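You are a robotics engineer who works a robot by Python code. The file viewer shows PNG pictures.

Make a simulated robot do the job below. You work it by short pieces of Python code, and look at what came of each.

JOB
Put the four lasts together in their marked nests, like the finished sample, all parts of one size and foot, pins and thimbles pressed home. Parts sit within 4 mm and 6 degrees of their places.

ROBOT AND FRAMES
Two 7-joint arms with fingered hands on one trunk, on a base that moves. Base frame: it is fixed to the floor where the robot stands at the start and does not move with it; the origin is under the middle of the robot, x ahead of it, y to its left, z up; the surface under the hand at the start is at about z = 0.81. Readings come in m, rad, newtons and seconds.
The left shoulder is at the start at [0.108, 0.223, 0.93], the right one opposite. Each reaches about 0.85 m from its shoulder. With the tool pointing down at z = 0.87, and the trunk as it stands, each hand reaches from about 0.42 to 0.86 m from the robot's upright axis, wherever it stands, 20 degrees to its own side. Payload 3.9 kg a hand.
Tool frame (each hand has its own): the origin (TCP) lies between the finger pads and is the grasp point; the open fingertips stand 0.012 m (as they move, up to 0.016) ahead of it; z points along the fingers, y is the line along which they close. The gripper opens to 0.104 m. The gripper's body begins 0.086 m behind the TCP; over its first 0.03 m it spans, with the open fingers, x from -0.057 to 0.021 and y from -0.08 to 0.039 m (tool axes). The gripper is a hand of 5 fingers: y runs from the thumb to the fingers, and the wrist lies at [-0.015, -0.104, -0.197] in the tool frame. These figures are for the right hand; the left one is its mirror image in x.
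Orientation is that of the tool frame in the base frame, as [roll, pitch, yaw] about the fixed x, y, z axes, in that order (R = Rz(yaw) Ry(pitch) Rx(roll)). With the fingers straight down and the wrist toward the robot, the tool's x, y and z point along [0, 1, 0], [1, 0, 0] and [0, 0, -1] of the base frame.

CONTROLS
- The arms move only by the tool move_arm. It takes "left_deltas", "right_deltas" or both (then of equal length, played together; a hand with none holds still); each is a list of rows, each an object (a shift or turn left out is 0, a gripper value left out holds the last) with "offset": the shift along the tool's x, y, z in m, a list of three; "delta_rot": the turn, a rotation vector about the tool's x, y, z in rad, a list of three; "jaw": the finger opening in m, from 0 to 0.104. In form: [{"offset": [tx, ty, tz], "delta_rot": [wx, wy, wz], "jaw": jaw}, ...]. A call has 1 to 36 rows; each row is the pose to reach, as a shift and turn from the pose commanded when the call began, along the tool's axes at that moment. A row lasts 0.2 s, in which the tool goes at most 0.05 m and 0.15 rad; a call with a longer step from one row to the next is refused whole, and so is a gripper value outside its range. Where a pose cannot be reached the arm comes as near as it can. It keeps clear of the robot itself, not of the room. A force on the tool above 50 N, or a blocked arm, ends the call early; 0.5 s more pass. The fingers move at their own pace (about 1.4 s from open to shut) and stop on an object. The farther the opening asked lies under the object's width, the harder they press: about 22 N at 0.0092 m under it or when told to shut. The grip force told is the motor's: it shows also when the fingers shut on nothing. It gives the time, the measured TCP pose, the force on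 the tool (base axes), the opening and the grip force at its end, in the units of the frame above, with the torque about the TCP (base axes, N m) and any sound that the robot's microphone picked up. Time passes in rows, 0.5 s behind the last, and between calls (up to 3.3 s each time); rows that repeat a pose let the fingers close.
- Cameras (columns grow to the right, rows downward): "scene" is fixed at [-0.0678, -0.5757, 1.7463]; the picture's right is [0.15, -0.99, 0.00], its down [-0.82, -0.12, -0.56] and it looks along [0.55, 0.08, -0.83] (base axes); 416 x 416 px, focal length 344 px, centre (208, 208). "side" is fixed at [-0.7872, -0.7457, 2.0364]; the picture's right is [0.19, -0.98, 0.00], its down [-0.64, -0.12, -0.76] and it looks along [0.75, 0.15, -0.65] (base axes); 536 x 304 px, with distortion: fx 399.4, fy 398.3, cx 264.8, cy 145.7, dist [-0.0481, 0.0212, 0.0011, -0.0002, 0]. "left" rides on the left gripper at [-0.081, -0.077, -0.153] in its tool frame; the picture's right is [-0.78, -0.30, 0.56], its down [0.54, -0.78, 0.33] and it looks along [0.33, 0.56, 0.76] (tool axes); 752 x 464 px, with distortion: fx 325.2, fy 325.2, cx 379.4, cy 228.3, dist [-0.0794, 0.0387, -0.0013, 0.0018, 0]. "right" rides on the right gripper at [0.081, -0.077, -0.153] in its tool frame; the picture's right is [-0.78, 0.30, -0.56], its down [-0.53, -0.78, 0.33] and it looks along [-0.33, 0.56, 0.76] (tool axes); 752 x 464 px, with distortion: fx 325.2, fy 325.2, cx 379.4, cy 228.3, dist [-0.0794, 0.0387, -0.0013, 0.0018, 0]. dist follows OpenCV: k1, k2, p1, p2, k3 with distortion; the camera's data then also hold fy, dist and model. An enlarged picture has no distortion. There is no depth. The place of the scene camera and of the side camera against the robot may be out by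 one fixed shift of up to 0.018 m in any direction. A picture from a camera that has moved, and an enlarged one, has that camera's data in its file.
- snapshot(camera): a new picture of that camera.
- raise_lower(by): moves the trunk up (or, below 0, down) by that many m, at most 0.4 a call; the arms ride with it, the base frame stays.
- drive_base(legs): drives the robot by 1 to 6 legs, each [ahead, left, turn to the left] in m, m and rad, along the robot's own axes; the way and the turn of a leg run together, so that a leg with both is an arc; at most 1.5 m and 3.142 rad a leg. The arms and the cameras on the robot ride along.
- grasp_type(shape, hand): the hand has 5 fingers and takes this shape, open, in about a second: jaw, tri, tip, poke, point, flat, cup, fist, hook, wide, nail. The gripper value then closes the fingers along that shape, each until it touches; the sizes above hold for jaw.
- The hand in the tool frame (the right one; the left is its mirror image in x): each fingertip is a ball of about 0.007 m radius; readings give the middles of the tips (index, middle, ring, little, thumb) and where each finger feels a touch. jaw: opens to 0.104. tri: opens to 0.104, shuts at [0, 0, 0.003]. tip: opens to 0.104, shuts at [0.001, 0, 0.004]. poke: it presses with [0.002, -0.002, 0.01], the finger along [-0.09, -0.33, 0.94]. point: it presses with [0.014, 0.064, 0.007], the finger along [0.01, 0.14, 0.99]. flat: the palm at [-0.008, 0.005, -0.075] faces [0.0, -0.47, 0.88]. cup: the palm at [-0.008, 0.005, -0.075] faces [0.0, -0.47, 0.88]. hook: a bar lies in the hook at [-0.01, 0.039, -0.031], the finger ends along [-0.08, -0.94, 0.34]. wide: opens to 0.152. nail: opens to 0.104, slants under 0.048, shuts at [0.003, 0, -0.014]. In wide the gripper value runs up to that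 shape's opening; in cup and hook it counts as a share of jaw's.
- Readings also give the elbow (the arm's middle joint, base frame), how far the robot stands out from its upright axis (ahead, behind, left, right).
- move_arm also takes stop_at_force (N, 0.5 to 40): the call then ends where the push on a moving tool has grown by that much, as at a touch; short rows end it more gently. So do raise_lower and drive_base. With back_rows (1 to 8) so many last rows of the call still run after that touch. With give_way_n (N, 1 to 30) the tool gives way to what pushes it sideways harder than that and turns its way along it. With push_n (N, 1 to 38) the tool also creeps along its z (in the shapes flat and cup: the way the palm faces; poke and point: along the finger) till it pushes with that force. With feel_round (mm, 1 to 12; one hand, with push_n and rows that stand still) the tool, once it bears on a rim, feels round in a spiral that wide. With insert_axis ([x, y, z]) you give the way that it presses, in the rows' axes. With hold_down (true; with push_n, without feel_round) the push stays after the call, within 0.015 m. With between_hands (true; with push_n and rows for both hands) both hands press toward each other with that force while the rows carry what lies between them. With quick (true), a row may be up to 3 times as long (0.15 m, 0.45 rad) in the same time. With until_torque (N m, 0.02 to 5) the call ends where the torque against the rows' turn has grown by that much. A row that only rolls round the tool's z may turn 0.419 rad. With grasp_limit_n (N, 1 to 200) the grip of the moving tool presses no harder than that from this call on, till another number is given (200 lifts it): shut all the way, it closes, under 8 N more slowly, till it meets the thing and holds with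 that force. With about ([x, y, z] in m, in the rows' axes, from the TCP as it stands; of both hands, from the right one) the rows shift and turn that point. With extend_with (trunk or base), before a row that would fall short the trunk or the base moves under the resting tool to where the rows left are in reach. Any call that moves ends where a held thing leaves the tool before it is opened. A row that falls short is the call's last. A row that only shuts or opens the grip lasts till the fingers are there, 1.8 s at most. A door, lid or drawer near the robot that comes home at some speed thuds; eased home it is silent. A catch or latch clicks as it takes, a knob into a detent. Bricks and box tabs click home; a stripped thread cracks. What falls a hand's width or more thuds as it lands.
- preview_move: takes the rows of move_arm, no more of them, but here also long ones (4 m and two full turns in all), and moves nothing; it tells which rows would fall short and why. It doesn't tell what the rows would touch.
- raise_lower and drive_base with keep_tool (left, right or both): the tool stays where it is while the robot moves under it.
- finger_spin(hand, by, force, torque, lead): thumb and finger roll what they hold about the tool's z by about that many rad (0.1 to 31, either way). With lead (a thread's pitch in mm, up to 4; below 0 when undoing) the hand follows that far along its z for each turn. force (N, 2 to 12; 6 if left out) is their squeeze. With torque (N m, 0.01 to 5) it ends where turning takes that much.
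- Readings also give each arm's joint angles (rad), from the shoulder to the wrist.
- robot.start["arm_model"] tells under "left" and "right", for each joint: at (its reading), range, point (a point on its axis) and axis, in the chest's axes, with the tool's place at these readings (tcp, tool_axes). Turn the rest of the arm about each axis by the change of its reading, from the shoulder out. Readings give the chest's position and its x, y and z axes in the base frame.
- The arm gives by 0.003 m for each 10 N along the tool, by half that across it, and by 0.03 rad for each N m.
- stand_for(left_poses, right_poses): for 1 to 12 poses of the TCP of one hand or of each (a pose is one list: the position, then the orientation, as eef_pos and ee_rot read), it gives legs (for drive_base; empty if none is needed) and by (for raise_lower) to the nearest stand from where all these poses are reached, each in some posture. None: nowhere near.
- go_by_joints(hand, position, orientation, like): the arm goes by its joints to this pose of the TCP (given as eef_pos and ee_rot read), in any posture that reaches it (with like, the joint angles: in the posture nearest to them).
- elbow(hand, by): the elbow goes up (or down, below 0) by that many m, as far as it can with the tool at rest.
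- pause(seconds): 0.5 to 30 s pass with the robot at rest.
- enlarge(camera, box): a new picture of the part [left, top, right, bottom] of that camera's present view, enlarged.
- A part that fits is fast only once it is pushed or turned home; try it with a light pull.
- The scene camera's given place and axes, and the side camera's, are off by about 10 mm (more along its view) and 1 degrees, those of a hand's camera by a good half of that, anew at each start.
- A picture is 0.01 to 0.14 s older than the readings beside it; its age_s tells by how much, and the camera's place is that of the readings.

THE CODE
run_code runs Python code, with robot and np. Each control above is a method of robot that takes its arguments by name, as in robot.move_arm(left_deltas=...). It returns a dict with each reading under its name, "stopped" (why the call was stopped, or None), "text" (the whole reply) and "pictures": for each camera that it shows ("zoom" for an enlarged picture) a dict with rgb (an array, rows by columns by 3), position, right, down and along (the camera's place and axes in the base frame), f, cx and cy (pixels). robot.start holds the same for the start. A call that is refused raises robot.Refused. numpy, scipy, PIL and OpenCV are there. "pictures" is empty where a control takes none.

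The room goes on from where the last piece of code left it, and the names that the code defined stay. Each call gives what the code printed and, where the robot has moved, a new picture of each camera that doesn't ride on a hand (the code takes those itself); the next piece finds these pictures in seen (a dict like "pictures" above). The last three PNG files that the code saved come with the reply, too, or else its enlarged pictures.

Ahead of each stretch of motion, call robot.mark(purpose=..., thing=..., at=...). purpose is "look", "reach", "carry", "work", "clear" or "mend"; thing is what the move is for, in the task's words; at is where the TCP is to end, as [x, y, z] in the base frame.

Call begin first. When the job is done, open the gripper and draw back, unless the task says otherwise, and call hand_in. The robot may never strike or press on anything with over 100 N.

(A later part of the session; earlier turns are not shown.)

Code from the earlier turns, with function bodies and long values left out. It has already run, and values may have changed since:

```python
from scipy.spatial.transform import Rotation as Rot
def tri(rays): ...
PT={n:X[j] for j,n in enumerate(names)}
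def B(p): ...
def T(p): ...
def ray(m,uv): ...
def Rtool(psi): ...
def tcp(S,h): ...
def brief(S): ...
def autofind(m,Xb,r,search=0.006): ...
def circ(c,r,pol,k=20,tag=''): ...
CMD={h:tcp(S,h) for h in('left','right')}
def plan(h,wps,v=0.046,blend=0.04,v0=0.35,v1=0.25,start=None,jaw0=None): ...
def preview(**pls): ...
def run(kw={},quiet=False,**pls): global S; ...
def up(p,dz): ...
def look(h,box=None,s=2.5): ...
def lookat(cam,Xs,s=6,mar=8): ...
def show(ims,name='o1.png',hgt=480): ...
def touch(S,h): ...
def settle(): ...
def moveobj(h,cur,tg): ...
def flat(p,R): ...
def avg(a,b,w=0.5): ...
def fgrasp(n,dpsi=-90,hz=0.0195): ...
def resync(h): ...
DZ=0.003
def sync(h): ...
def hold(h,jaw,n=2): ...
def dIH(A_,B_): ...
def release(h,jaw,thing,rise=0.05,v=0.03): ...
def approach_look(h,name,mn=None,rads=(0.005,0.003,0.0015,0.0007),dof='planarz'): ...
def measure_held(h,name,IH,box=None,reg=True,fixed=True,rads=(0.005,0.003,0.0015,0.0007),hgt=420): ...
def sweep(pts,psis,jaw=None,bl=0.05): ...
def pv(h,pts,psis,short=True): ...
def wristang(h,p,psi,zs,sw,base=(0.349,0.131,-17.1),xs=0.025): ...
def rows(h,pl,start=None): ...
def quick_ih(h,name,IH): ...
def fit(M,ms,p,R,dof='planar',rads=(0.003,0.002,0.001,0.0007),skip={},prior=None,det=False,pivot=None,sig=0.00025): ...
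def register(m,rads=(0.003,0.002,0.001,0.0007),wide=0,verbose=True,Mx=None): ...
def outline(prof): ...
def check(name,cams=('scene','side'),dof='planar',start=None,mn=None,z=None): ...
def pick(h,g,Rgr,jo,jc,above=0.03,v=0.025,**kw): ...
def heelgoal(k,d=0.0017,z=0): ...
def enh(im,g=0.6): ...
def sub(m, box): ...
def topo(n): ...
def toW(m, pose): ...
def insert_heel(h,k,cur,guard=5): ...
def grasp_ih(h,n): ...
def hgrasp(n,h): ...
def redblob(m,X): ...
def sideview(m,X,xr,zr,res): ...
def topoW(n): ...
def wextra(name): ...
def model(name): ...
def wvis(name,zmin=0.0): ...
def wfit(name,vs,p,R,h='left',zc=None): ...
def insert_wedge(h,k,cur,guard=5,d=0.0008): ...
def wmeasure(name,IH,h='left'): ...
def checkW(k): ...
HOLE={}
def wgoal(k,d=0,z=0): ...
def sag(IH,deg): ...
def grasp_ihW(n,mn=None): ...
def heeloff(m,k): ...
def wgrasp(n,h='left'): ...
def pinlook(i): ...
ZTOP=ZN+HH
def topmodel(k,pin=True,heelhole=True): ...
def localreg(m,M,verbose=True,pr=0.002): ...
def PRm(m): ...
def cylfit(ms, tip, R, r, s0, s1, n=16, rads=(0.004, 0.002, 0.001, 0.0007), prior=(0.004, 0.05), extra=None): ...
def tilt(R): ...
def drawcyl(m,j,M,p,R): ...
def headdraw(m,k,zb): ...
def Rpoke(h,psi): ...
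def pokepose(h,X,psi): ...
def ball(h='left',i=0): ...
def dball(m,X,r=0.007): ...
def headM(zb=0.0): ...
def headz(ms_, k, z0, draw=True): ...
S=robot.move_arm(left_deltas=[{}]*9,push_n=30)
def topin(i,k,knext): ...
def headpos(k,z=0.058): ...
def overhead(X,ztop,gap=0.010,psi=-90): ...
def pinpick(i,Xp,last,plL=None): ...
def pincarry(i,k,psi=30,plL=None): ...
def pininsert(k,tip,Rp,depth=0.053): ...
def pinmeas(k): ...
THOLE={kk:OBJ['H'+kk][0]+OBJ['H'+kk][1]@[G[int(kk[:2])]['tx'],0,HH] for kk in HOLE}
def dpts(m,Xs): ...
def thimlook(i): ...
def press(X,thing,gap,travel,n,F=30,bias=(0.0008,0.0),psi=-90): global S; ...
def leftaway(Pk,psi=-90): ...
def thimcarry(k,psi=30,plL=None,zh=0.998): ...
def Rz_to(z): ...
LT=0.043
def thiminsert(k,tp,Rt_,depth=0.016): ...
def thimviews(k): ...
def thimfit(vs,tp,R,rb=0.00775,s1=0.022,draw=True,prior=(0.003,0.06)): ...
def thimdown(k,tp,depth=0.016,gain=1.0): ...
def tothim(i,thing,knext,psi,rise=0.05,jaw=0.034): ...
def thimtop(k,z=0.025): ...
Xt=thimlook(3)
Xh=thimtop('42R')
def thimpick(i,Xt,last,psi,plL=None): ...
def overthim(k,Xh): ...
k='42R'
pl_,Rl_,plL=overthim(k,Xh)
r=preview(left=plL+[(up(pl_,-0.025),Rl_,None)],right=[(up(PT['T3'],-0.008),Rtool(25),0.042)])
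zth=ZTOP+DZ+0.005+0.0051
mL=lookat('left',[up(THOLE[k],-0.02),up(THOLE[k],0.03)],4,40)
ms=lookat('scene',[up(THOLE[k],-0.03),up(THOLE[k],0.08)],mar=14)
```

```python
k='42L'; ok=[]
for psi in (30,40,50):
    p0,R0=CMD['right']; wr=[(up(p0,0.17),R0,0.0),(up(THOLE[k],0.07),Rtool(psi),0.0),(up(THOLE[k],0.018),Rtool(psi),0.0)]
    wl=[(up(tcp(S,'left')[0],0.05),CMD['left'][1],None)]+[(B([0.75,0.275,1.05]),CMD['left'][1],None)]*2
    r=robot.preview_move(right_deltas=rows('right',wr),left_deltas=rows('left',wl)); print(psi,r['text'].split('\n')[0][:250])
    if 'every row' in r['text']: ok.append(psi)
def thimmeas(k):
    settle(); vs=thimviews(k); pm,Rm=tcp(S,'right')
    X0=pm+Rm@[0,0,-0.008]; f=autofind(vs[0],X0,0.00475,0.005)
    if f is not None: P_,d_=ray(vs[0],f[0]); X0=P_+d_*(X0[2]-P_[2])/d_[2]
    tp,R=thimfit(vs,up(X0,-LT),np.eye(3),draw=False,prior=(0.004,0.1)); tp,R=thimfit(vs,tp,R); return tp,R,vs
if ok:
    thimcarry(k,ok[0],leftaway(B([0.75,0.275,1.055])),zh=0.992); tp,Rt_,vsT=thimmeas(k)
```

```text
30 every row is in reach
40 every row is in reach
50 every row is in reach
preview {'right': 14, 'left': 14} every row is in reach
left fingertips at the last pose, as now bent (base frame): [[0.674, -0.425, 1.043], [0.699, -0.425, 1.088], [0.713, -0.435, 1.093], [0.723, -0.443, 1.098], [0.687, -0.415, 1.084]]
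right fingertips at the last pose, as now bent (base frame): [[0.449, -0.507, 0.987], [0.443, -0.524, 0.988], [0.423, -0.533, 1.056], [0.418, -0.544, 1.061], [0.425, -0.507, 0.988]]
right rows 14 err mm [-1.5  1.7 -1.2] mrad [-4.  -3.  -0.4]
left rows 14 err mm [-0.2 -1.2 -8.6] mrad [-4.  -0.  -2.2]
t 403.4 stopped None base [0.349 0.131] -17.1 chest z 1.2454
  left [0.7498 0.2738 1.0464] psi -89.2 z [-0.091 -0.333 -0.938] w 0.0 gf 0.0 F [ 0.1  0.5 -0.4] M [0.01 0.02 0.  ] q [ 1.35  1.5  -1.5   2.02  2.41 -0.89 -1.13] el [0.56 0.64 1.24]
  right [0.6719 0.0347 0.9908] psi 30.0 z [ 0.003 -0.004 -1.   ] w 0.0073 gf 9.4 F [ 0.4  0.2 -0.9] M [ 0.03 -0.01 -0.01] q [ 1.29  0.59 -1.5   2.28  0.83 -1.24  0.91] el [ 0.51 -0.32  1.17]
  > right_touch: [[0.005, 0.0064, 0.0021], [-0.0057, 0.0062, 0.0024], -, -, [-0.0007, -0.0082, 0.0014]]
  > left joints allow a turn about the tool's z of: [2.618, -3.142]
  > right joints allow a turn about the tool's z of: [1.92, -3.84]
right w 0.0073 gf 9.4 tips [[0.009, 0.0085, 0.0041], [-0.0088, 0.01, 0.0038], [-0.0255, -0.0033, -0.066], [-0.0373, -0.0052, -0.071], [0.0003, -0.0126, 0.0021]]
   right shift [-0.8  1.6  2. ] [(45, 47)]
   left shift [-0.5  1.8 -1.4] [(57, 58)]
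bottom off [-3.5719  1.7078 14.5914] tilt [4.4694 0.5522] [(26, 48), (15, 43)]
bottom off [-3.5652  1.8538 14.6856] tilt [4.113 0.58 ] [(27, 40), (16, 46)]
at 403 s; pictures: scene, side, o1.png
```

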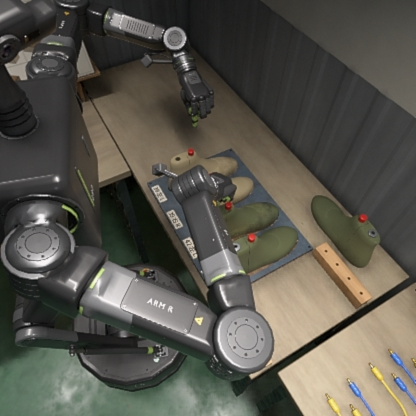

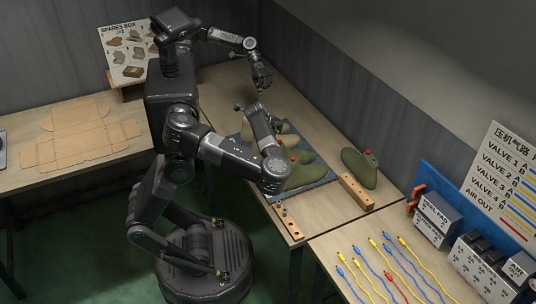

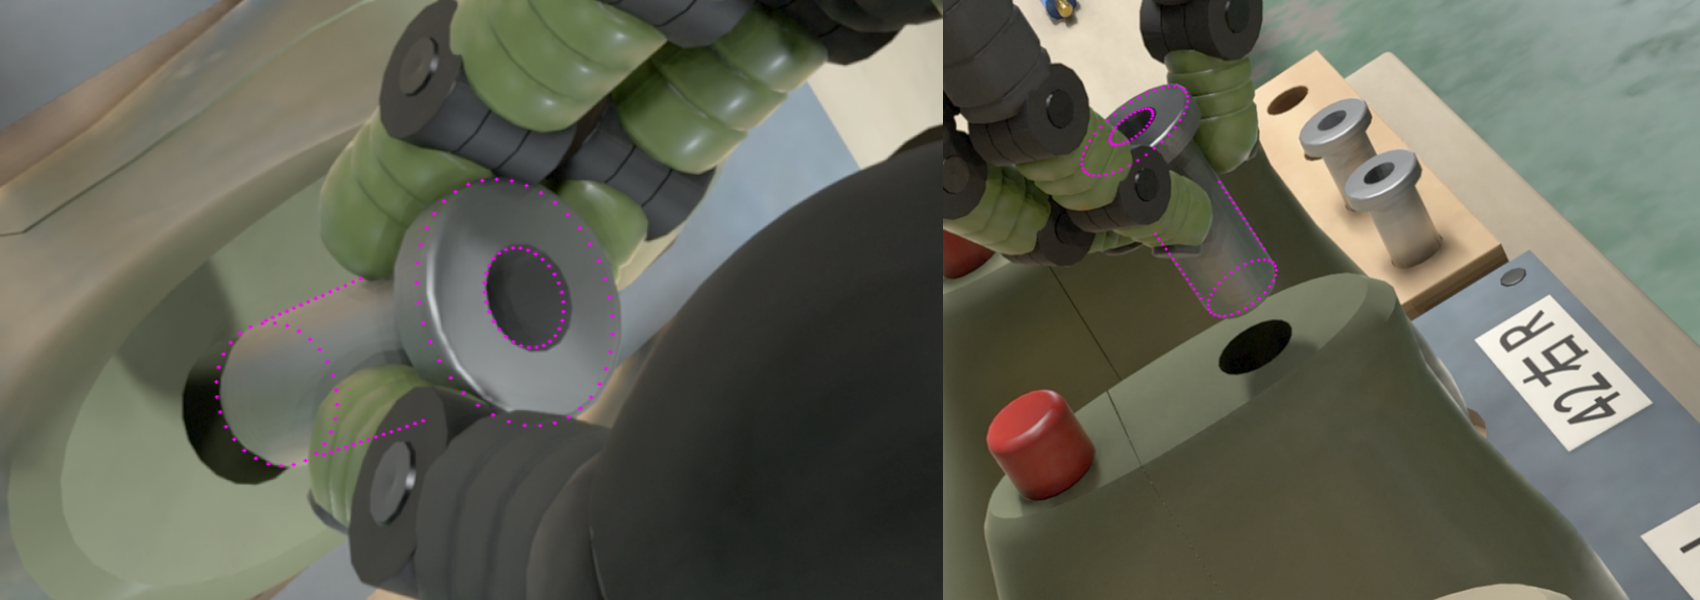

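```python
def sightshift(m,X,d):
    P,Rc=PRm(m); e=(X-P)/np.linalg.norm(X-P); m2=dict(m); m2['PRx']=(P+d*e,Rc); return m2
def thimbest(vs,k,tp,R):
    res=[]
    for d in (-0.002,0,0.001,0.002,0.003,0.004,0.005):
        v2=[sightshift(vs[0],THOLE[k],d),vs[1]]; ex=circ([0,0,LT],0.00475,-1,32,'bore')
        t_,R_,info,M,sk=cylfit(v2,tp,R,0.00775,0.004,0.022,n=14,rads=(0.0015,0.001,0.0007),prior=(0.003,0.06),extra=ex)
        print(d,np.round((T(t_)-T(THOLE[k]))*1000,2),np.round(tilt(R_),2),info); res.append((info[0][0]+info[1][0],d,t_,R_,v2))
    b=max(res,key=lambda a:a[0]); return thimfit(b[4],b[2],b[3])
tp,Rt_=thimbest(vsT,k,tp,Rt_)
```

```text
-0.002 [-3.76  2.07 14.77] [4.51 0.34] [(28, 36), (22, 42)]
0 [-3.6   1.87 14.7 ] [4.12 0.58] [(28, 39), (23, 48)]
0.001 [-3.56  1.8  14.69] [3.92 0.68] [(28, 41), (23, 47)]
0.002 [-3.47  1.68 14.65] [3.77 0.78] [(28, 47), (18, 47)]
0.003 [-3.43  1.63 14.64] [3.55 0.88] [(30, 47), (20, 47)]
0.004 [-3.36  1.55 14.61] [3.3  0.99] [(29, 47), (24, 48)]
0.005 [-3.31  1.49 14.6 ] [3.11 1.07] [(32, 47), (26, 48)]
bottom off [-3.3196  1.5009 14.6028] tilt [3.1021 1.0534] [(33, 45), (28, 49)]
at 403 s; pictures: o1.png
```

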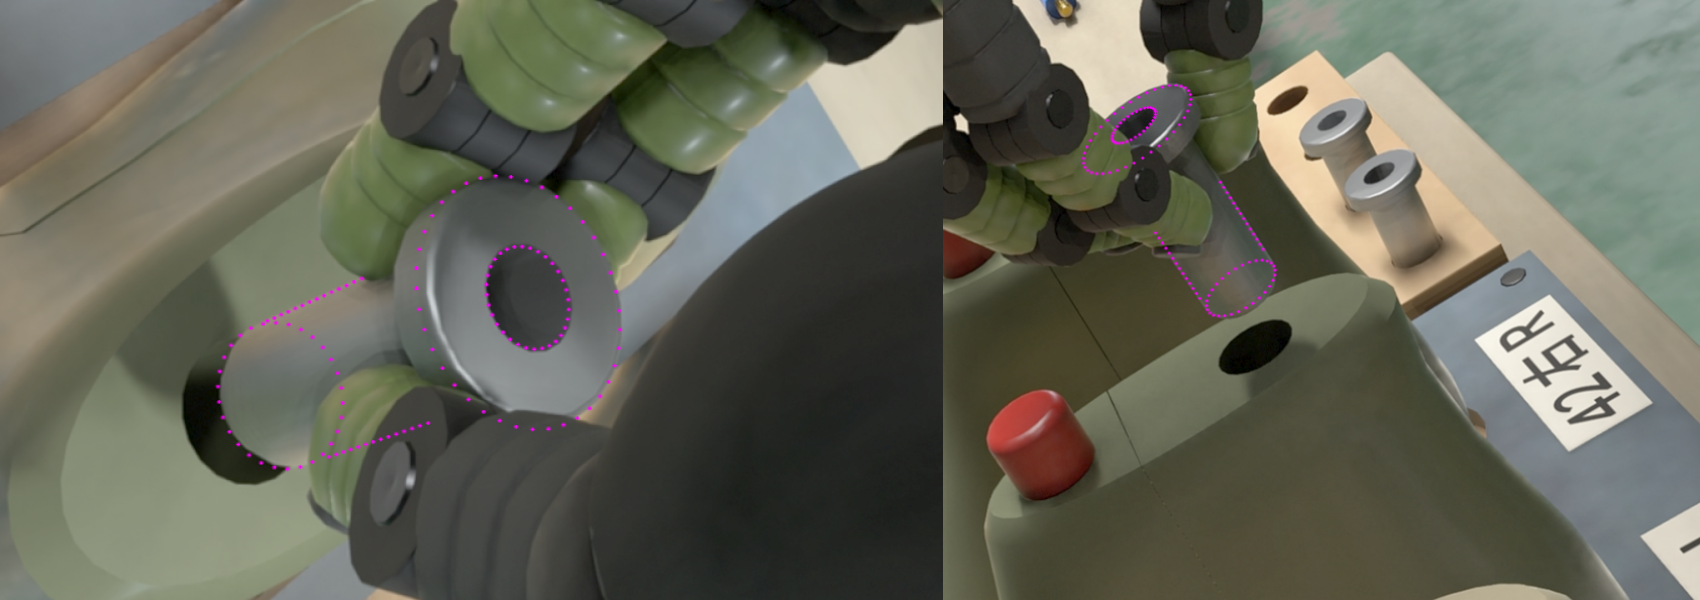

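```python
def thimalign(k,tp,Rt_,h=0.0045):
    p0,R0=CMD['right']; pm,Rm=tcp(S,'right'); Ru=Rz_to(Rt_[:,2]); loc=(Rm.T@(tp-pm),Rm.T@Ru)
    p1,R1=moveobj('right',(tp,Ru),(np.r_[THOLE[k][:2],ZTOP+h],np.eye(3)))
    robot.mark(purpose='carry',thing='thimble for last '+k[:2]+' '+k[2],at=up(p1,-h-0.016).tolist())
    rv=Rot.from_matrix(R1@R0.T).as_rotvec()
    pl=[(np.r_[(p0+(p1-p0)*a)[:2],p0[2]+(p1[2]-p0[2])*b],Rot.from_rotvec(rv*a).as_matrix()@R0,0.0) for a,b in((0.5,0.25),(1,0.65),(1,1))]
    run(right=pl); pm,Rm=tcp(S,'right'); t1=pm+Rm@loc[0]; print('by arm',(T(t1)-T(THOLE[k]))*1000)
    settle(); vs=thimviews(k); return thimbest(vs,k,t1,Rm@loc[1])
tp2,Rt2=thimalign(k,tp,Rt_)
```

```text
right rows 3 err mm [-0.4  1.5  0.6] mrad [-4.5 -2.  -0. ]
t 404.3 stopped None base [0.349 0.131] -17.1 chest z 1.2454
  left [0.7506 0.2738 1.0467] psi -89.2 z [-0.089 -0.333 -0.939] w 0.0 gf 0.0 F [ 0.3 -0.3  0.3] M [ 0.01 -0.04  0.01] q [ 1.35  1.51 -1.5   2.02  2.41 -0.89 -1.13] el [0.56 0.64 1.24]
  right [0.6744 0.0323 0.9826] psi 30.0 z [ 0.056  0.014 -0.998] w 0.0073 gf 8.7 F [ 0.5 -0.6  0.3] M [ 0.   -0.03 -0.02] q [ 1.25  0.62 -1.51  2.29  0.73 -1.19  0.91] el [ 0.5  -0.33  1.16]
  > right_touch: [[0.0051, 0.0069, 0.0015], [-0.0057, 0.0056, 0.0026], -, -, [-0.001, -0.0075, 0.002]]
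  > right joints allow a turn about the tool's z of: [1.92, -3.84]
by arm [ 0.9662 -0.2694  6.3957]
   right shift [ 0.1  1.  -1. ] [(39, 45)]
   left shift [-1.3  1.2 -1.3] [(43, 45)]
-0.002 [ 2.   -0.29  7.74] [-2.92  0.12] [(42, 45), (25, 36)]
0 [ 2.06 -0.4   7.55] [-3.22  0.31] [(45, 46), (22, 33)]
0.001 [ 2.08 -0.45  7.47] [-3.35  0.39] [(45, 46), (21, 34)]
0.002 [ 2.1  -0.49  7.37] [-3.48  0.48] [(45, 46), (20, 33)]
0.003 [ 2.1  -0.54  7.26] [-3.57  0.56] [(45, 46), (17, 32)]
0.004 [ 2.04 -0.57  6.93] [-3.43  0.59] [(46, 47), (15, 30)]
0.005 [ 1.99 -0.6   6.57] [-3.3   0.62] [(46, 47), (17, 28)]
bottom off [ 2.0174 -0.294   7.7288] tilt [-2.9278  0.1142] [(42, 45), (23, 37)]
at 404 s; pictures: scene, side, o1.png
```

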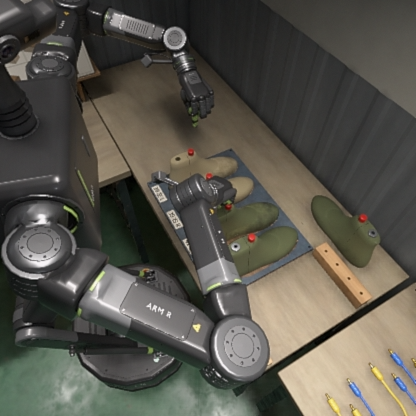

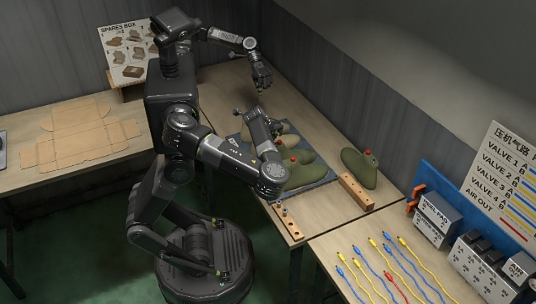

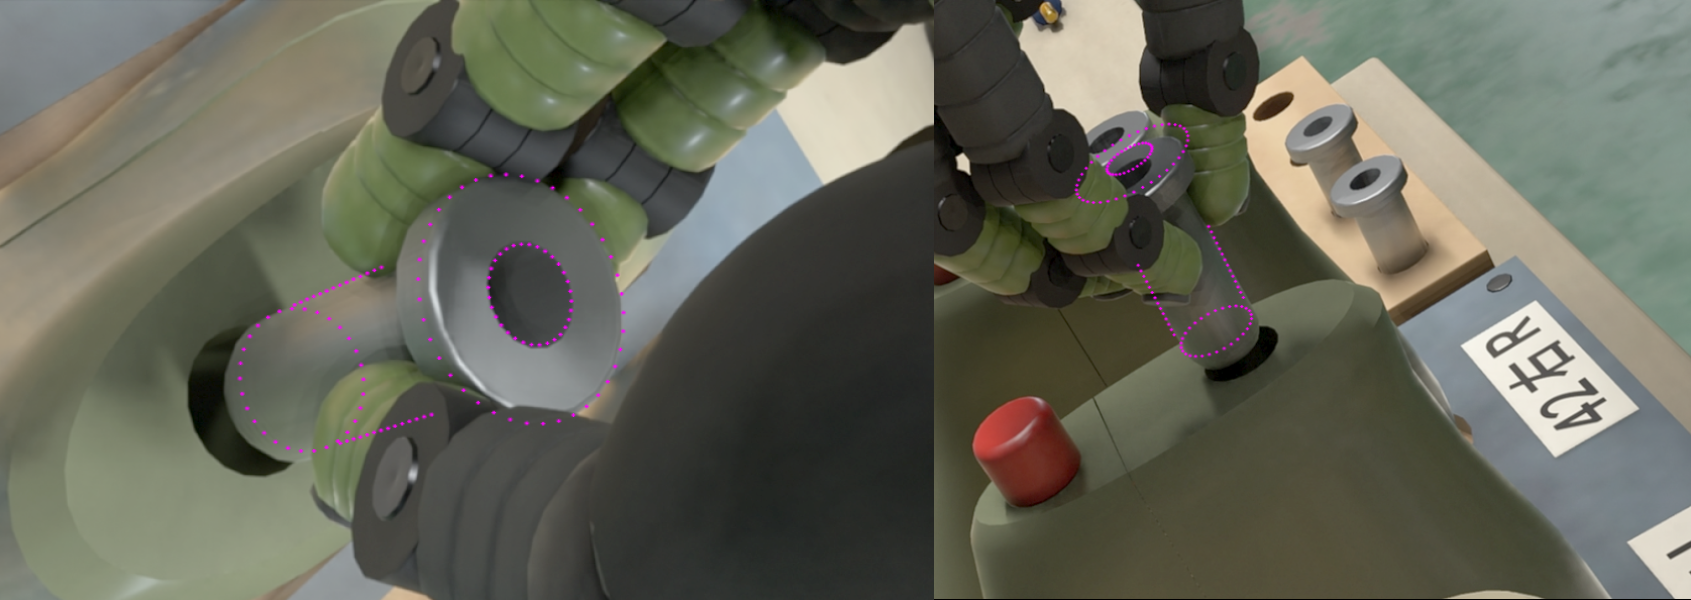

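```python
def botarc(r=0.00775):
    return [(r*np.array([np.cos(a),np.sin(a),0]),np.array([-np.sin(a),np.cos(a),0]),np.array([0,0,1.]),np.array([np.cos(a),np.sin(a),-0.25]),0,'bot') for a in np.linspace(0,2*np.pi,36,endpoint=False)]
def thimbest(vs,k,tp,R,verbose=True):
    res=[]; ex=circ([0,0,LT],0.00475,-1,32,'bore')+botarc()
    for dz in (-0.003,-0.0015,0,0.0015):
      for d in (-0.002,0,0.002,0.004):
        v2=[sightshift(vs[0],THOLE[k],d),vs[1]]
        t_,R_,info,M,sk=cylfit(v2,up(tp,dz),R,0.00775,0.004,0.02,n=14,rads=(0.0015,0.001,0.0007),prior=(0.003,0.06),extra=ex)
        res.append((info[0][0]+info[1][0],d,t_,R_,v2,info,M))
    res.sort(key=lambda a:-a[0])
    for b in res[:4]: print(b[1],np.round((T(b[2])-T(THOLE[k]))*1000,2),np.round(tilt(b[3]),2),b[5])
    b=res[0]; Mx=b[6]+ex+circ([0,0,LT-0.001],0.01175,0,40,'f'); show([drawcyl(m,j,Mx,b[2],b[3]) for j,m in enumerate(b[4])],hgt=600); return b[2],b[3]
vsT=thimviews(k); tp2,Rt2=thimbest(vsT,k,np.r_[THOLE[k][:2],ZTOP+0.006]+B([0.001,-0.0003,0])-B([0,0,0]),np.eye(3))
```

```text
right shift [ 0.1  1.  -1. ] [(38, 45)]
   left shift [-1.3  1.1 -1.3] [(44, 45)]
0.004 [ 1.54 -0.53  4.68] [-0.37 -0.01] [(55, 56), (37, 59)]
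0.004 [ 1.55 -0.5   4.67] [-0.39 -0.07] [(55, 56), (37, 60)]
0.004 [ 1.46 -0.49  4.69] [-0.28 -0.04] [(52, 57), (36, 60)]
0.002 [ 1.5  -0.47  4.74] [-0.12 -0.06] [(44, 57), (36, 59)]
at 404 s; pictures: o1.png
```

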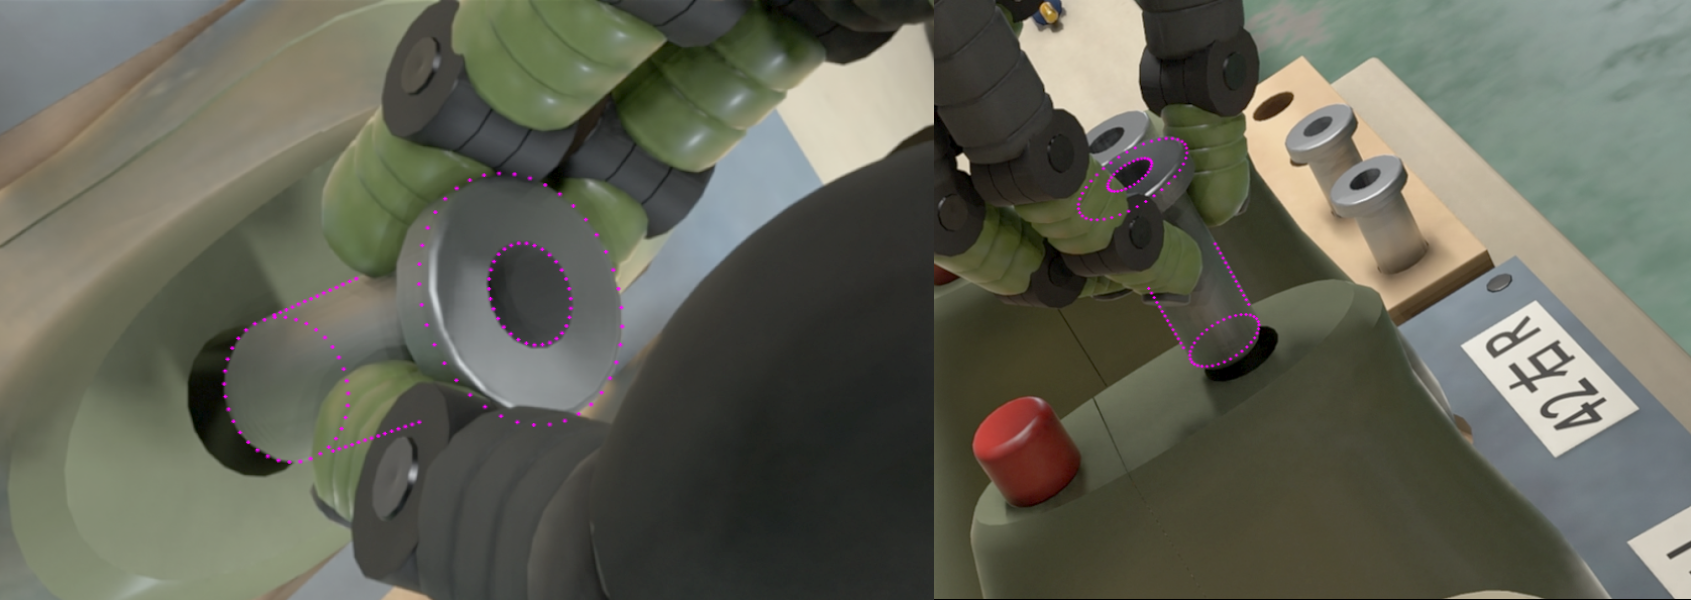

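```python
thimdown(k,tp2,0.016,gain=0.9)
```

```text
every row is in reach
right rows 8 err mm [-1.1  0.7 -0.6] mrad [-5.3 -2.5 -0.1]
t 406.3 stopped None base [0.349 0.131] -17.1 chest z 1.2454
  left [0.7504 0.2735 1.0467] psi -89.2 z [-0.089 -0.333 -0.939] w 0.0 gf 0.1 F [ 1.1  1.2 -0.2] M [-0.04 -0.01 -0.01] q [ 1.35  1.5  -1.5   2.02  2.41 -0.89 -1.13] el [0.56 0.64 1.24]
  right [0.6723 0.032  0.9607] psi 30.0 z [ 0.057  0.013 -0.998] w 0.0093 gf 9.0 F [ 0.7 -0.3 -0.8] M [-0.    0.03 -0.02] q [ 1.2   0.62 -1.54  2.28  0.66 -1.17  0.91] el [ 0.49 -0.32  1.15]
  > right_touch: [[0.0054, 0.0063, 0.002], [-0.0063, 0.0062, 0.0028], -, -, [-0.0011, -0.0078, 0.0021]]
  > right joints allow a turn about the tool's z of: [1.92, -3.84]
right w 0.0093 gf 9.0 tips [[0.009, 0.0081, 0.0026], [-0.0088, 0.0102, 0.003], [-0.0255, -0.0033, -0.066], [-0.0373, -0.0052, -0.071], [0.0003, -0.0126, 0.0021]]
depth 0.01722006658982811
at 406 s; pictures: scene, side, o1.png
```

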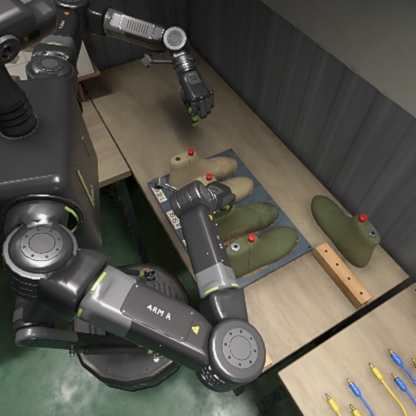

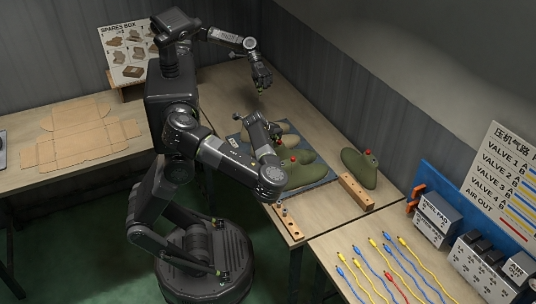

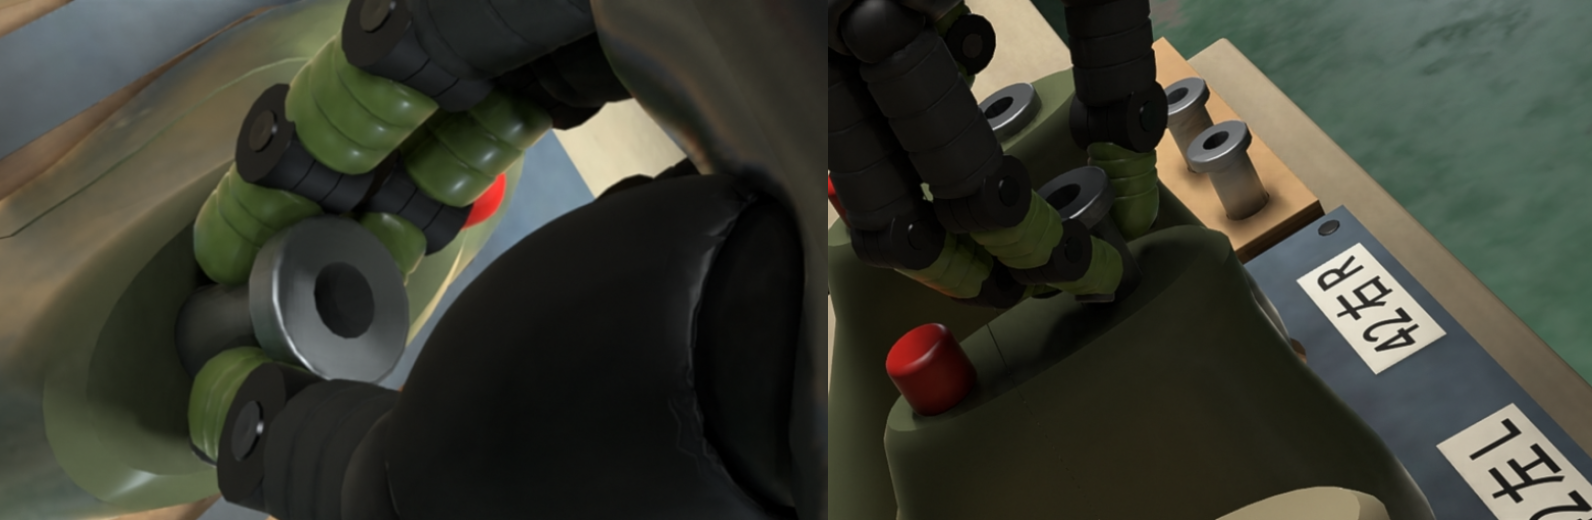

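```python
tothim(2,'thimble for last 42 L','39R',25); Xt=thimlook(2); Xh=thimtop('42L')
```

```text
preview {'right': 10} every row is in reach
right fingertips at the last pose, as now bent (base frame): [[0.219, -0.625, 0.881], [0.211, -0.641, 0.881], [0.176, -0.641, 0.94], [0.17, -0.65, 0.947], [0.171, -0.612, 0.882]]
right rows 10 err mm [ 0.4 -0.7  0.6] mrad [-2.1 -5.   4.9]
t 411.6 stopped None base [0.349 0.131] -17.1 chest z 1.249
  left [0.7495 0.2736 1.0464] psi -89.4 z [-0.089 -0.331 -0.939] w 0.0 gf 0.2 F [ 0.5  0.9 -0.1] M [ 0.03 -0.01  0.01] q [ 1.34  1.5  -1.5   2.02  2.41 -0.88 -1.14] el [0.56 0.64 1.24]
  right [ 0.6114 -0.227   0.8856] psi 25.3 z [ 0.005 -0.002 -1.   ] w 0.0433 gf 0.1 F [ 0.1 -0.6  0.5] M [-0.01  0.01 -0.01] q [ 1.03  1.36 -1.57  2.11  1.08 -0.54  0.16] el [ 0.27 -0.4   1.2 ]
  > right joints allow a turn about the tool's z of: [2.443, 0.0]
thimble by hand cam [ 0.611  -0.2271  0.8474] world [ 0.611  -0.2263  0.8459] 0.6704317331314087
   left shift [-1.2  1.1 -0.8] [(35, 36)]
   scene shift [-0.   0.   0.1] [(32, 32)]
thimble top off hole [ 0.  0. 25.] 0
at 412 s; pictures: scene, side, o1.png, o2.png
```

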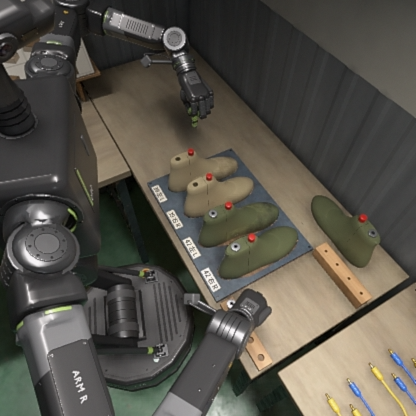

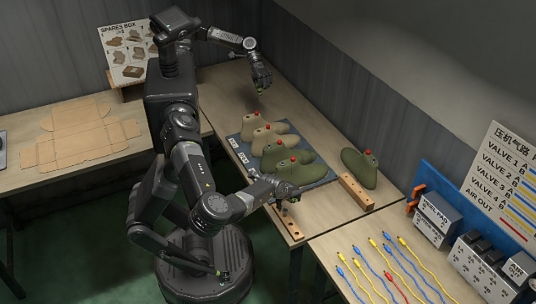

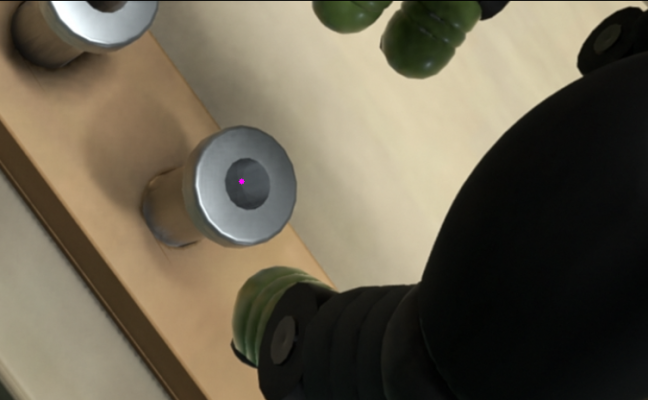

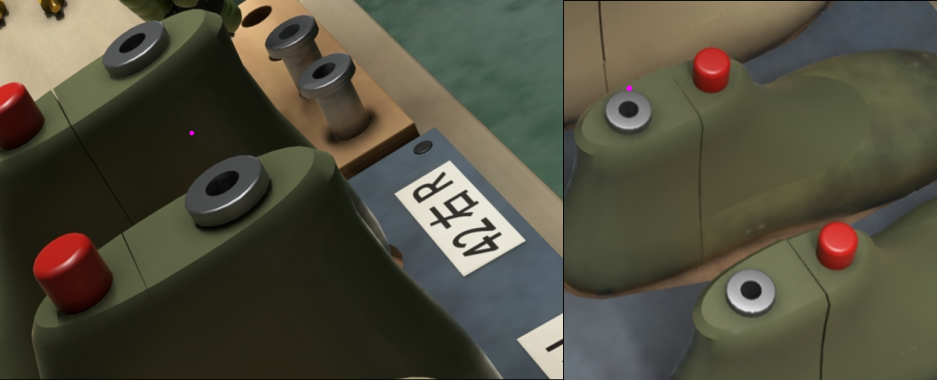

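```python
k='42L'; Xh=up(THOLE[k],0.0062); pl_,Rl_,plL=overthim(k,Xh); print(len(plL))
r=preview(left=plL+[(up(pl_,-0.025),Rl_,None)],right=[(up(PT['T2'],-0.008),Rtool(25),0.042)])
if 'every row' in r['text']:
    thimpick(2,Xt,'39 R',25,plL); print('ball',T(ball())-T(Xh))
    settle(); m_=look('right',[260,200,480,380],3); mL=lookat('left',[up(THOLE[k],-0.02),up(THOLE[k],0.04),up(HOLE[k],0.02)],3,50); ms=lookat('scene',[up(THOLE[k],-0.02),up(THOLE[k],0.08)],mar=14); show([m_,mL,ms],hgt=420)
```

```text
9
preview {'left': 10, 'right': 10} every row is in reach
left fingertips at the last pose, as now bent (base frame): [[0.441, -0.512, 0.942], [0.467, -0.511, 0.986], [0.481, -0.521, 0.992], [0.491, -0.529, 0.997], [0.455, -0.501, 0.982]]
right fingertips at the last pose, as now bent (base frame): [[0.223, -0.628, 0.834], [0.215, -0.644, 0.834], [0.176, -0.641, 0.893], [0.17, -0.65, 0.9], [0.167, -0.609, 0.835]]
right rows 12 err mm [ 0.8 -1.  -0.7] mrad [-1.1 -2.3  4.9]
left rows 12 err mm [ 1.1  1.3 -2.1] mrad [3.  1.9 2.1]
t 415.2 stopped None base [0.349 0.131] -17.1 chest z 1.2479
  left [0.6776 0.0388 0.9683] psi -88.9 z [-0.091 -0.327 -0.941] w 0.0 gf 0.1 F [0.9 1.2 0.2] M [-0.    0.03  0.02] q [ 1.4   0.84 -1.82  2.13  1.24 -0.33  0.13] el [0.71 0.49 1.2 ]
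  right [ 0.6119 -0.227   0.8369] psi 25.3 z [ 0.002 -0.001 -1.   ] w 0.0052 gf 11.2 F [-1.6 -0.4  0. ] M [-0.02  0.04 -0.05] q [ 0.99  1.29 -1.65  2.02  0.94 -0.44  0.24] el [ 0.29 -0.4   1.19]
  > left_mean force: [-0.02, 0.15, -0.01]
  > right_mean force: [-0.14, 0.41, 0.18]
  > right_touch: [[0.0061, 0.006, 0.0005], [-0.006, 0.007, 0.0025], -, -, [-0.0013, -0.0061, 0.0032]]
  > left joints allow a turn about the tool's z of: [0.0, 0.0]
  > right joints allow a turn about the tool's z of: [2.618, 0.0]
right w 0.0052 gf 11.2 tips [[0.0103, 0.0076, 0.0046], [-0.0095, 0.0113, 0.0032], [-0.0254, -0.0073, -0.0633], [-0.0367, -0.0065, -0.0684], [-0.0003, -0.0125, 0.0034]]
ball [0.001  0.005  0.0174]
at 415 s; pictures: scene, side, o1.png
```

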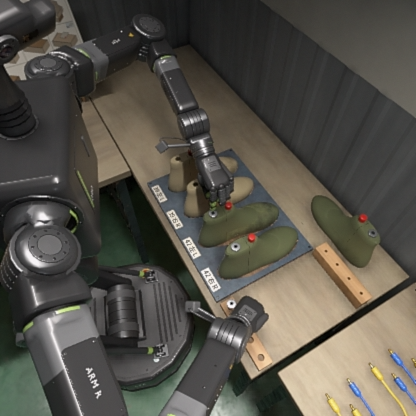

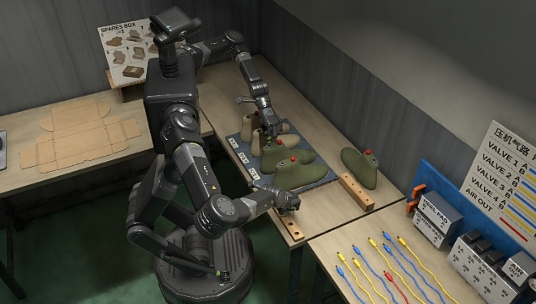

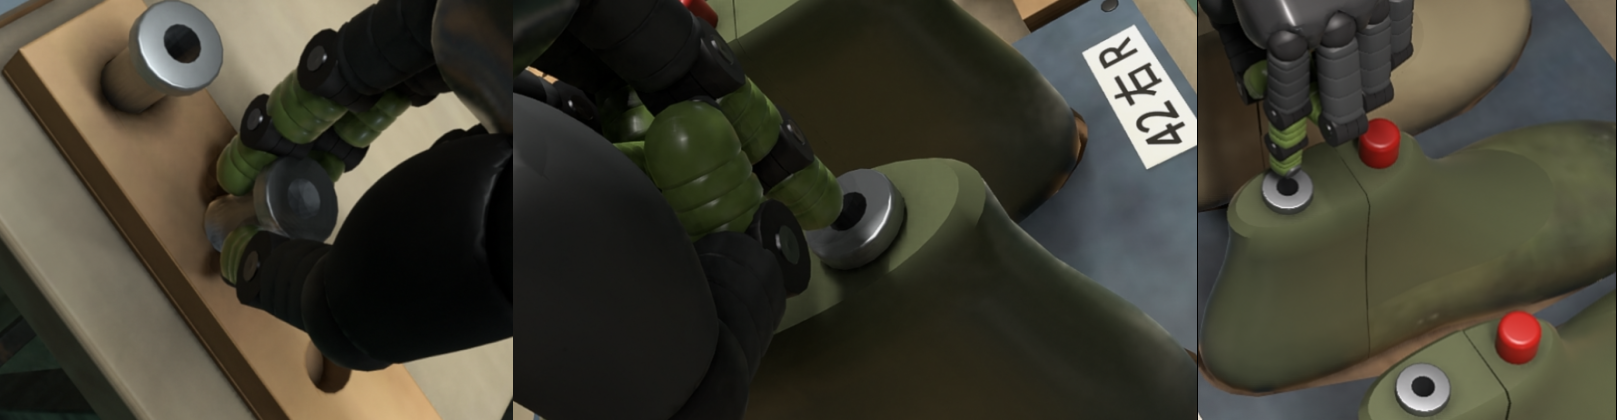

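```python
press(np.r_[THOLE[k][:2],zth],'thimble for last 42 L',0.009,0.0015,9,bias=(0.0,-0.001))
settle(); mL=lookat('left',[up(THOLE[k],-0.02),up(THOLE[k],0.03)],4,40); ms=lookat('scene',[up(THOLE[k],-0.03),up(THOLE[k],0.08)],mar=14); show([mL,ms],hgt=420)
```

```text
t 417.2 stopped None base [0.349 0.131] -17.1 chest z 1.2473
  left [0.6768 0.0357 0.9549] psi -88.9 z [-0.086 -0.35  -0.933] w 0.0 gf 0.1 F [-0.1  1.6 28.6] M [-0.04  0.03  0.05] q [ 1.34  0.83 -1.82  2.11  1.18 -0.3   0.13] el [0.71 0.49 1.19]
  right [ 0.6095 -0.2262  0.8376] psi 25.3 z [ 0.007 -0.001 -1.   ] w 0.0069 gf 9.4 F [-0.8  0.6  0. ] M [-0.02  0.02  0.  ] q [ 0.99  1.29 -1.65  2.02  0.94 -0.44  0.24] el [ 0.29 -0.4   1.19]
  > left_mean force: [1.23, 0.29, 27.72]
  > left_touch: [[-0.0013, 0.0016, 0.0047], -, -, -, -]
  > right_mean force: [-0.45, -0.08, 0.09]
  > right_touch: [[0.0059, 0.0051, 0.0021], [-0.0052, 0.0071, 0.0027], -, -, [-0.0005, -0.0075, 0.003]]
  > left joints allow a turn about the tool's z of: [0.0, -2.618]
  > heard: snap
ball [ 0.0002  0.0019 -0.0029]
at 417 s; pictures: scene, side, o1.png
```

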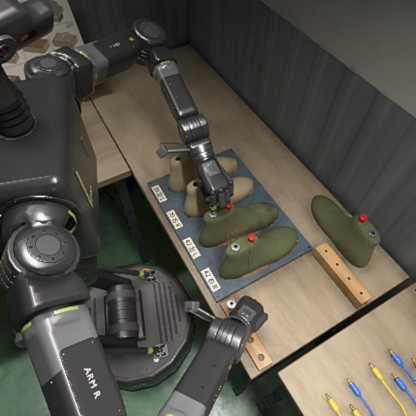

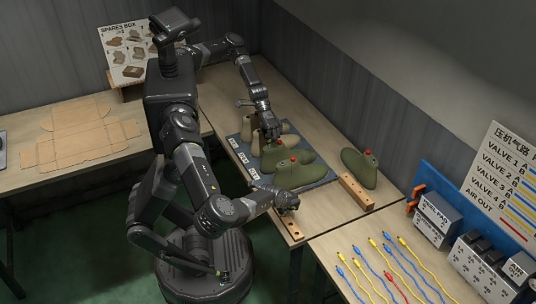

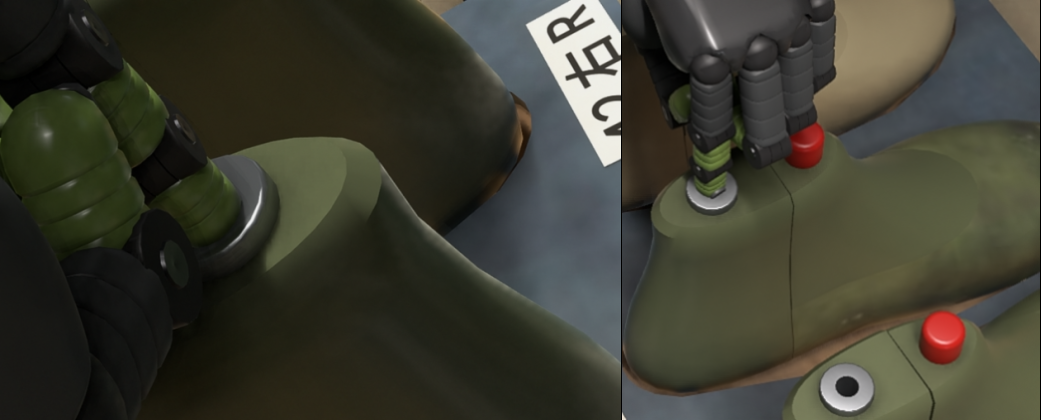

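```python
TL=np.array([0.001,-0.001,0.0355])
def thimcarry(k,psi=30,plL=None,h=0.009):
    p0,R0=CMD['right']; ax=B([np.sin(np.radians(3.3)),np.sin(np.radians(0.6)),1])-B([0,0,0]); R=Rz_to(ax).T@Rtool(psi)
    pe=up(THOLE[k],h)-R@TL; a_=T(p0)
    robot.mark(purpose='carry',thing='thimble for last '+k[:2]+' '+k[2],at=up(pe,-h-0.016).tolist())
    a=plan('right',[(up(p0,0.03),R0,0.0)],v=0.018,v1=1.0)
    b=plan('right',[(up(p0,0.09),R0,0.0,0.03),(B([a_[0]+0.01,min(a_[1]+0.06,-0.165),1.025]),Rtool(psi),0.0,0.04),(up(pe,0.028),R,0.0,0.022),(pe,R,0.0)],start=a[-1][:2],v0=0.7,v=0.044)
    kw=dict(right=a+b)
    if plL: kw['left']=plL
    r=preview(**kw)
    if 'every row' in r['text']: run(**kw); touch(S,'right'); sync('left'); return True
def thimmeas(k):
    settle(); vs=thimviews(k); pm,Rm=tcp(S,'right'); t0=pm+Rm@TL; print('by arm',(T(t0)-T(THOLE[k]))*1000)
    tp,R=thimfit(vs,t0,np.eye(3),draw=False,prior=(0.003,0.06)); return thimbest(vs,k,0.5*(tp+t0),np.eye(3))
k='39R'
if thimcarry(k,30,leftaway(B([0.755,0.39,1.06]))): tp,Rt_=thimmeas(k)
```

```text
preview {'right': 17, 'left': 17} every row is in reach
left fingertips at the last pose, as now bent (base frame): [[0.768, -0.359, 1.049], [0.794, -0.359, 1.094], [0.808, -0.369, 1.099], [0.818, -0.377, 1.104], [0.782, -0.348, 1.09]]
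right fingertips at the last pose, as now bent (base frame): [[0.543, -0.441, 0.981], [0.538, -0.46, 0.983], [0.516, -0.466, 1.05], [0.51, -0.477, 1.056], [0.521, -0.443, 0.981]]
right rows 17 err mm [-0.5  0.2 -2.2] mrad [-5.7 -2.8  3.2]
left rows 17 err mm [-0.7  1.3 -9.2] mrad [-1.  -1.1 -1.5]
t 421.7 stopped None base [0.349 0.131] -17.1 chest z 1.2445
  left [0.7543 0.3913 1.0508] psi -89.2 z [-0.089 -0.331 -0.939] w 0.0 gf 0.2 F [-0.3  0.2  1.3] M [-0.05 -0.02  0.  ] q [ 1.37  1.69 -1.52  1.83  2.56 -1.18 -1.4 ] el [0.51 0.66 1.25]
  right [0.6792 0.1478 0.984 ] psi 30.2 z [ 0.06   0.005 -0.998] w 0.0048 gf 11.3 F [-0.  -0.5  0.3] M [-0.01  0.02 -0.01] q [ 1.28  0.21 -1.57  2.14  0.66 -1.36  1.12] el [ 0.58 -0.22  1.15]
  > right_touch: [[0.0052, 0.0064, 0.0036], [-0.0064, 0.0084, 0.0047], -, -, [-0.0011, -0.007, 0.0022]]
  > left joints allow a turn about the tool's z of: [2.269, -3.665]
  > right joints allow a turn about the tool's z of: [1.92, -3.84]
right w 0.0048 gf 11.3 tips [[0.0085, 0.0079, 0.0036], [-0.0095, 0.0113, 0.0032], [-0.024, -0.004, -0.0645], [-0.0375, -0.005, -0.0712], [0.0002, -0.0117, 0.0024]]
   right shift [-0.6  1.6  0.8] [(42, 45)]
   left shift [-0.9  1.2 -0.6] [(48, 50)]
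by arm [-0.3987 -0.0158  6.8137]
bottom off [1.2907 0.1492 8.2353] tilt [-0.8797 -0.3802] [(22, 49), (32, 45)]
0.004 [1.49 0.03 8.22] [-1.62 -0.09] [(49, 61), (46, 54)]
0.004 [ 1.48 -0.01  8.22] [-1.6  -0.05] [(49, 60), (46, 54)]
0.004 [1.49 0.02 8.22] [-1.62 -0.08] [(49, 61), (45, 54)]
0.002 [1.45 0.08 8.27] [-1.42 -0.15] [(34, 61), (49, 53)]
at 422 s; pictures: scene, side, o1.png
```

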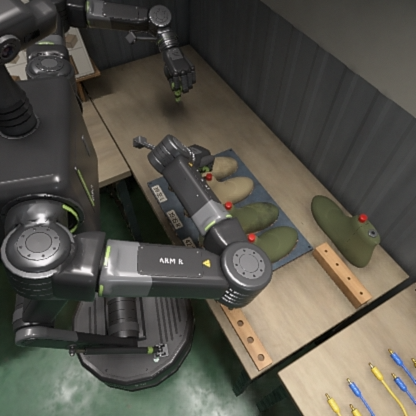

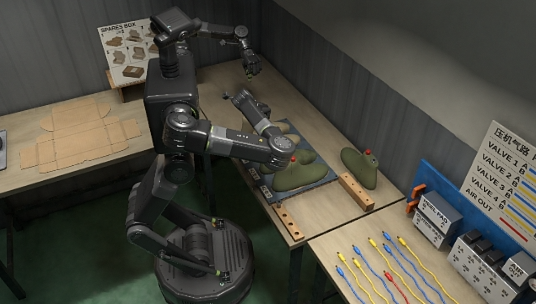

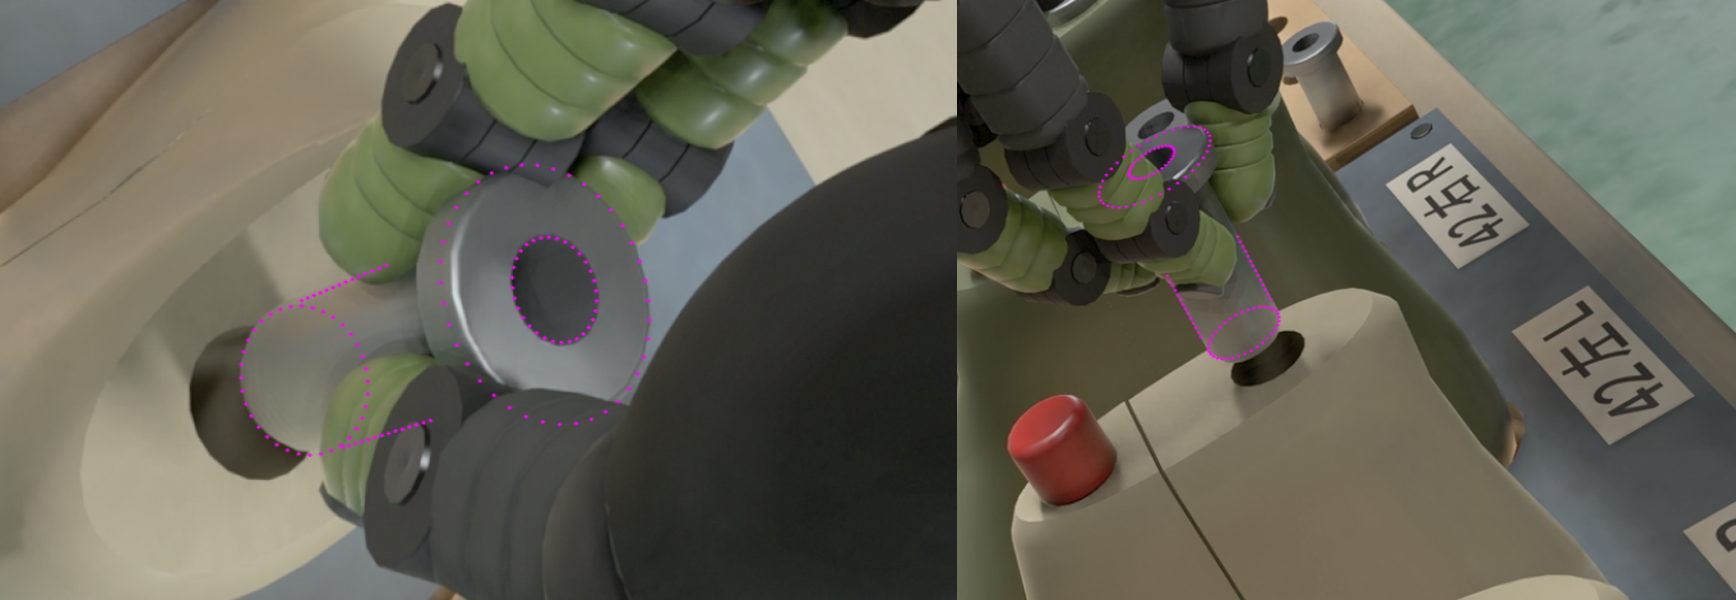

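```python
thimdown(k,tp,0.015,gain=0.75)
```

```text
every row is in reach
right rows 8 err mm [-1.3  1.1 -0.9] mrad [-5.7 -2.8  3.2]
t 423.8 stopped None base [0.349 0.131] -17.1 chest z 1.2451
  left [0.7542 0.3914 1.0508] psi -89.2 z [-0.089 -0.331 -0.939] w 0.0 gf 0.1 F [ 0.  -0.3 -0.5] M [ 0.   -0.01 -0.01] q [ 1.37  1.69 -1.52  1.83  2.56 -1.18 -1.4 ] el [0.51 0.66 1.25]
  right [0.6772 0.1487 0.9621] psi 30.2 z [ 0.06   0.005 -0.998] w 0.0075 gf 9.1 F [0.  0.  0.7] M [-0.01 -0.    0.02] q [ 1.25  0.22 -1.62  2.12  0.6  -1.33  1.13] el [ 0.57 -0.22  1.14]
  > right_touch: [[0.0056, 0.0052, 0.0031], [-0.006, 0.0087, 0.004], -, -, [-0.001, -0.0061, 0.0033]]
  > right joints allow a turn about the tool's z of: [1.92, -3.84]
right w 0.0075 gf 9.1 tips [[0.0085, 0.0079, 0.0036], [-0.0095, 0.0113, 0.0032], [-0.024, -0.004, -0.0645], [-0.0375, -0.005, -0.0712], [0.0002, -0.0117, 0.0024]]
depth 0.013677563155417571
at 424 s; pictures: scene, side, o1.png
```

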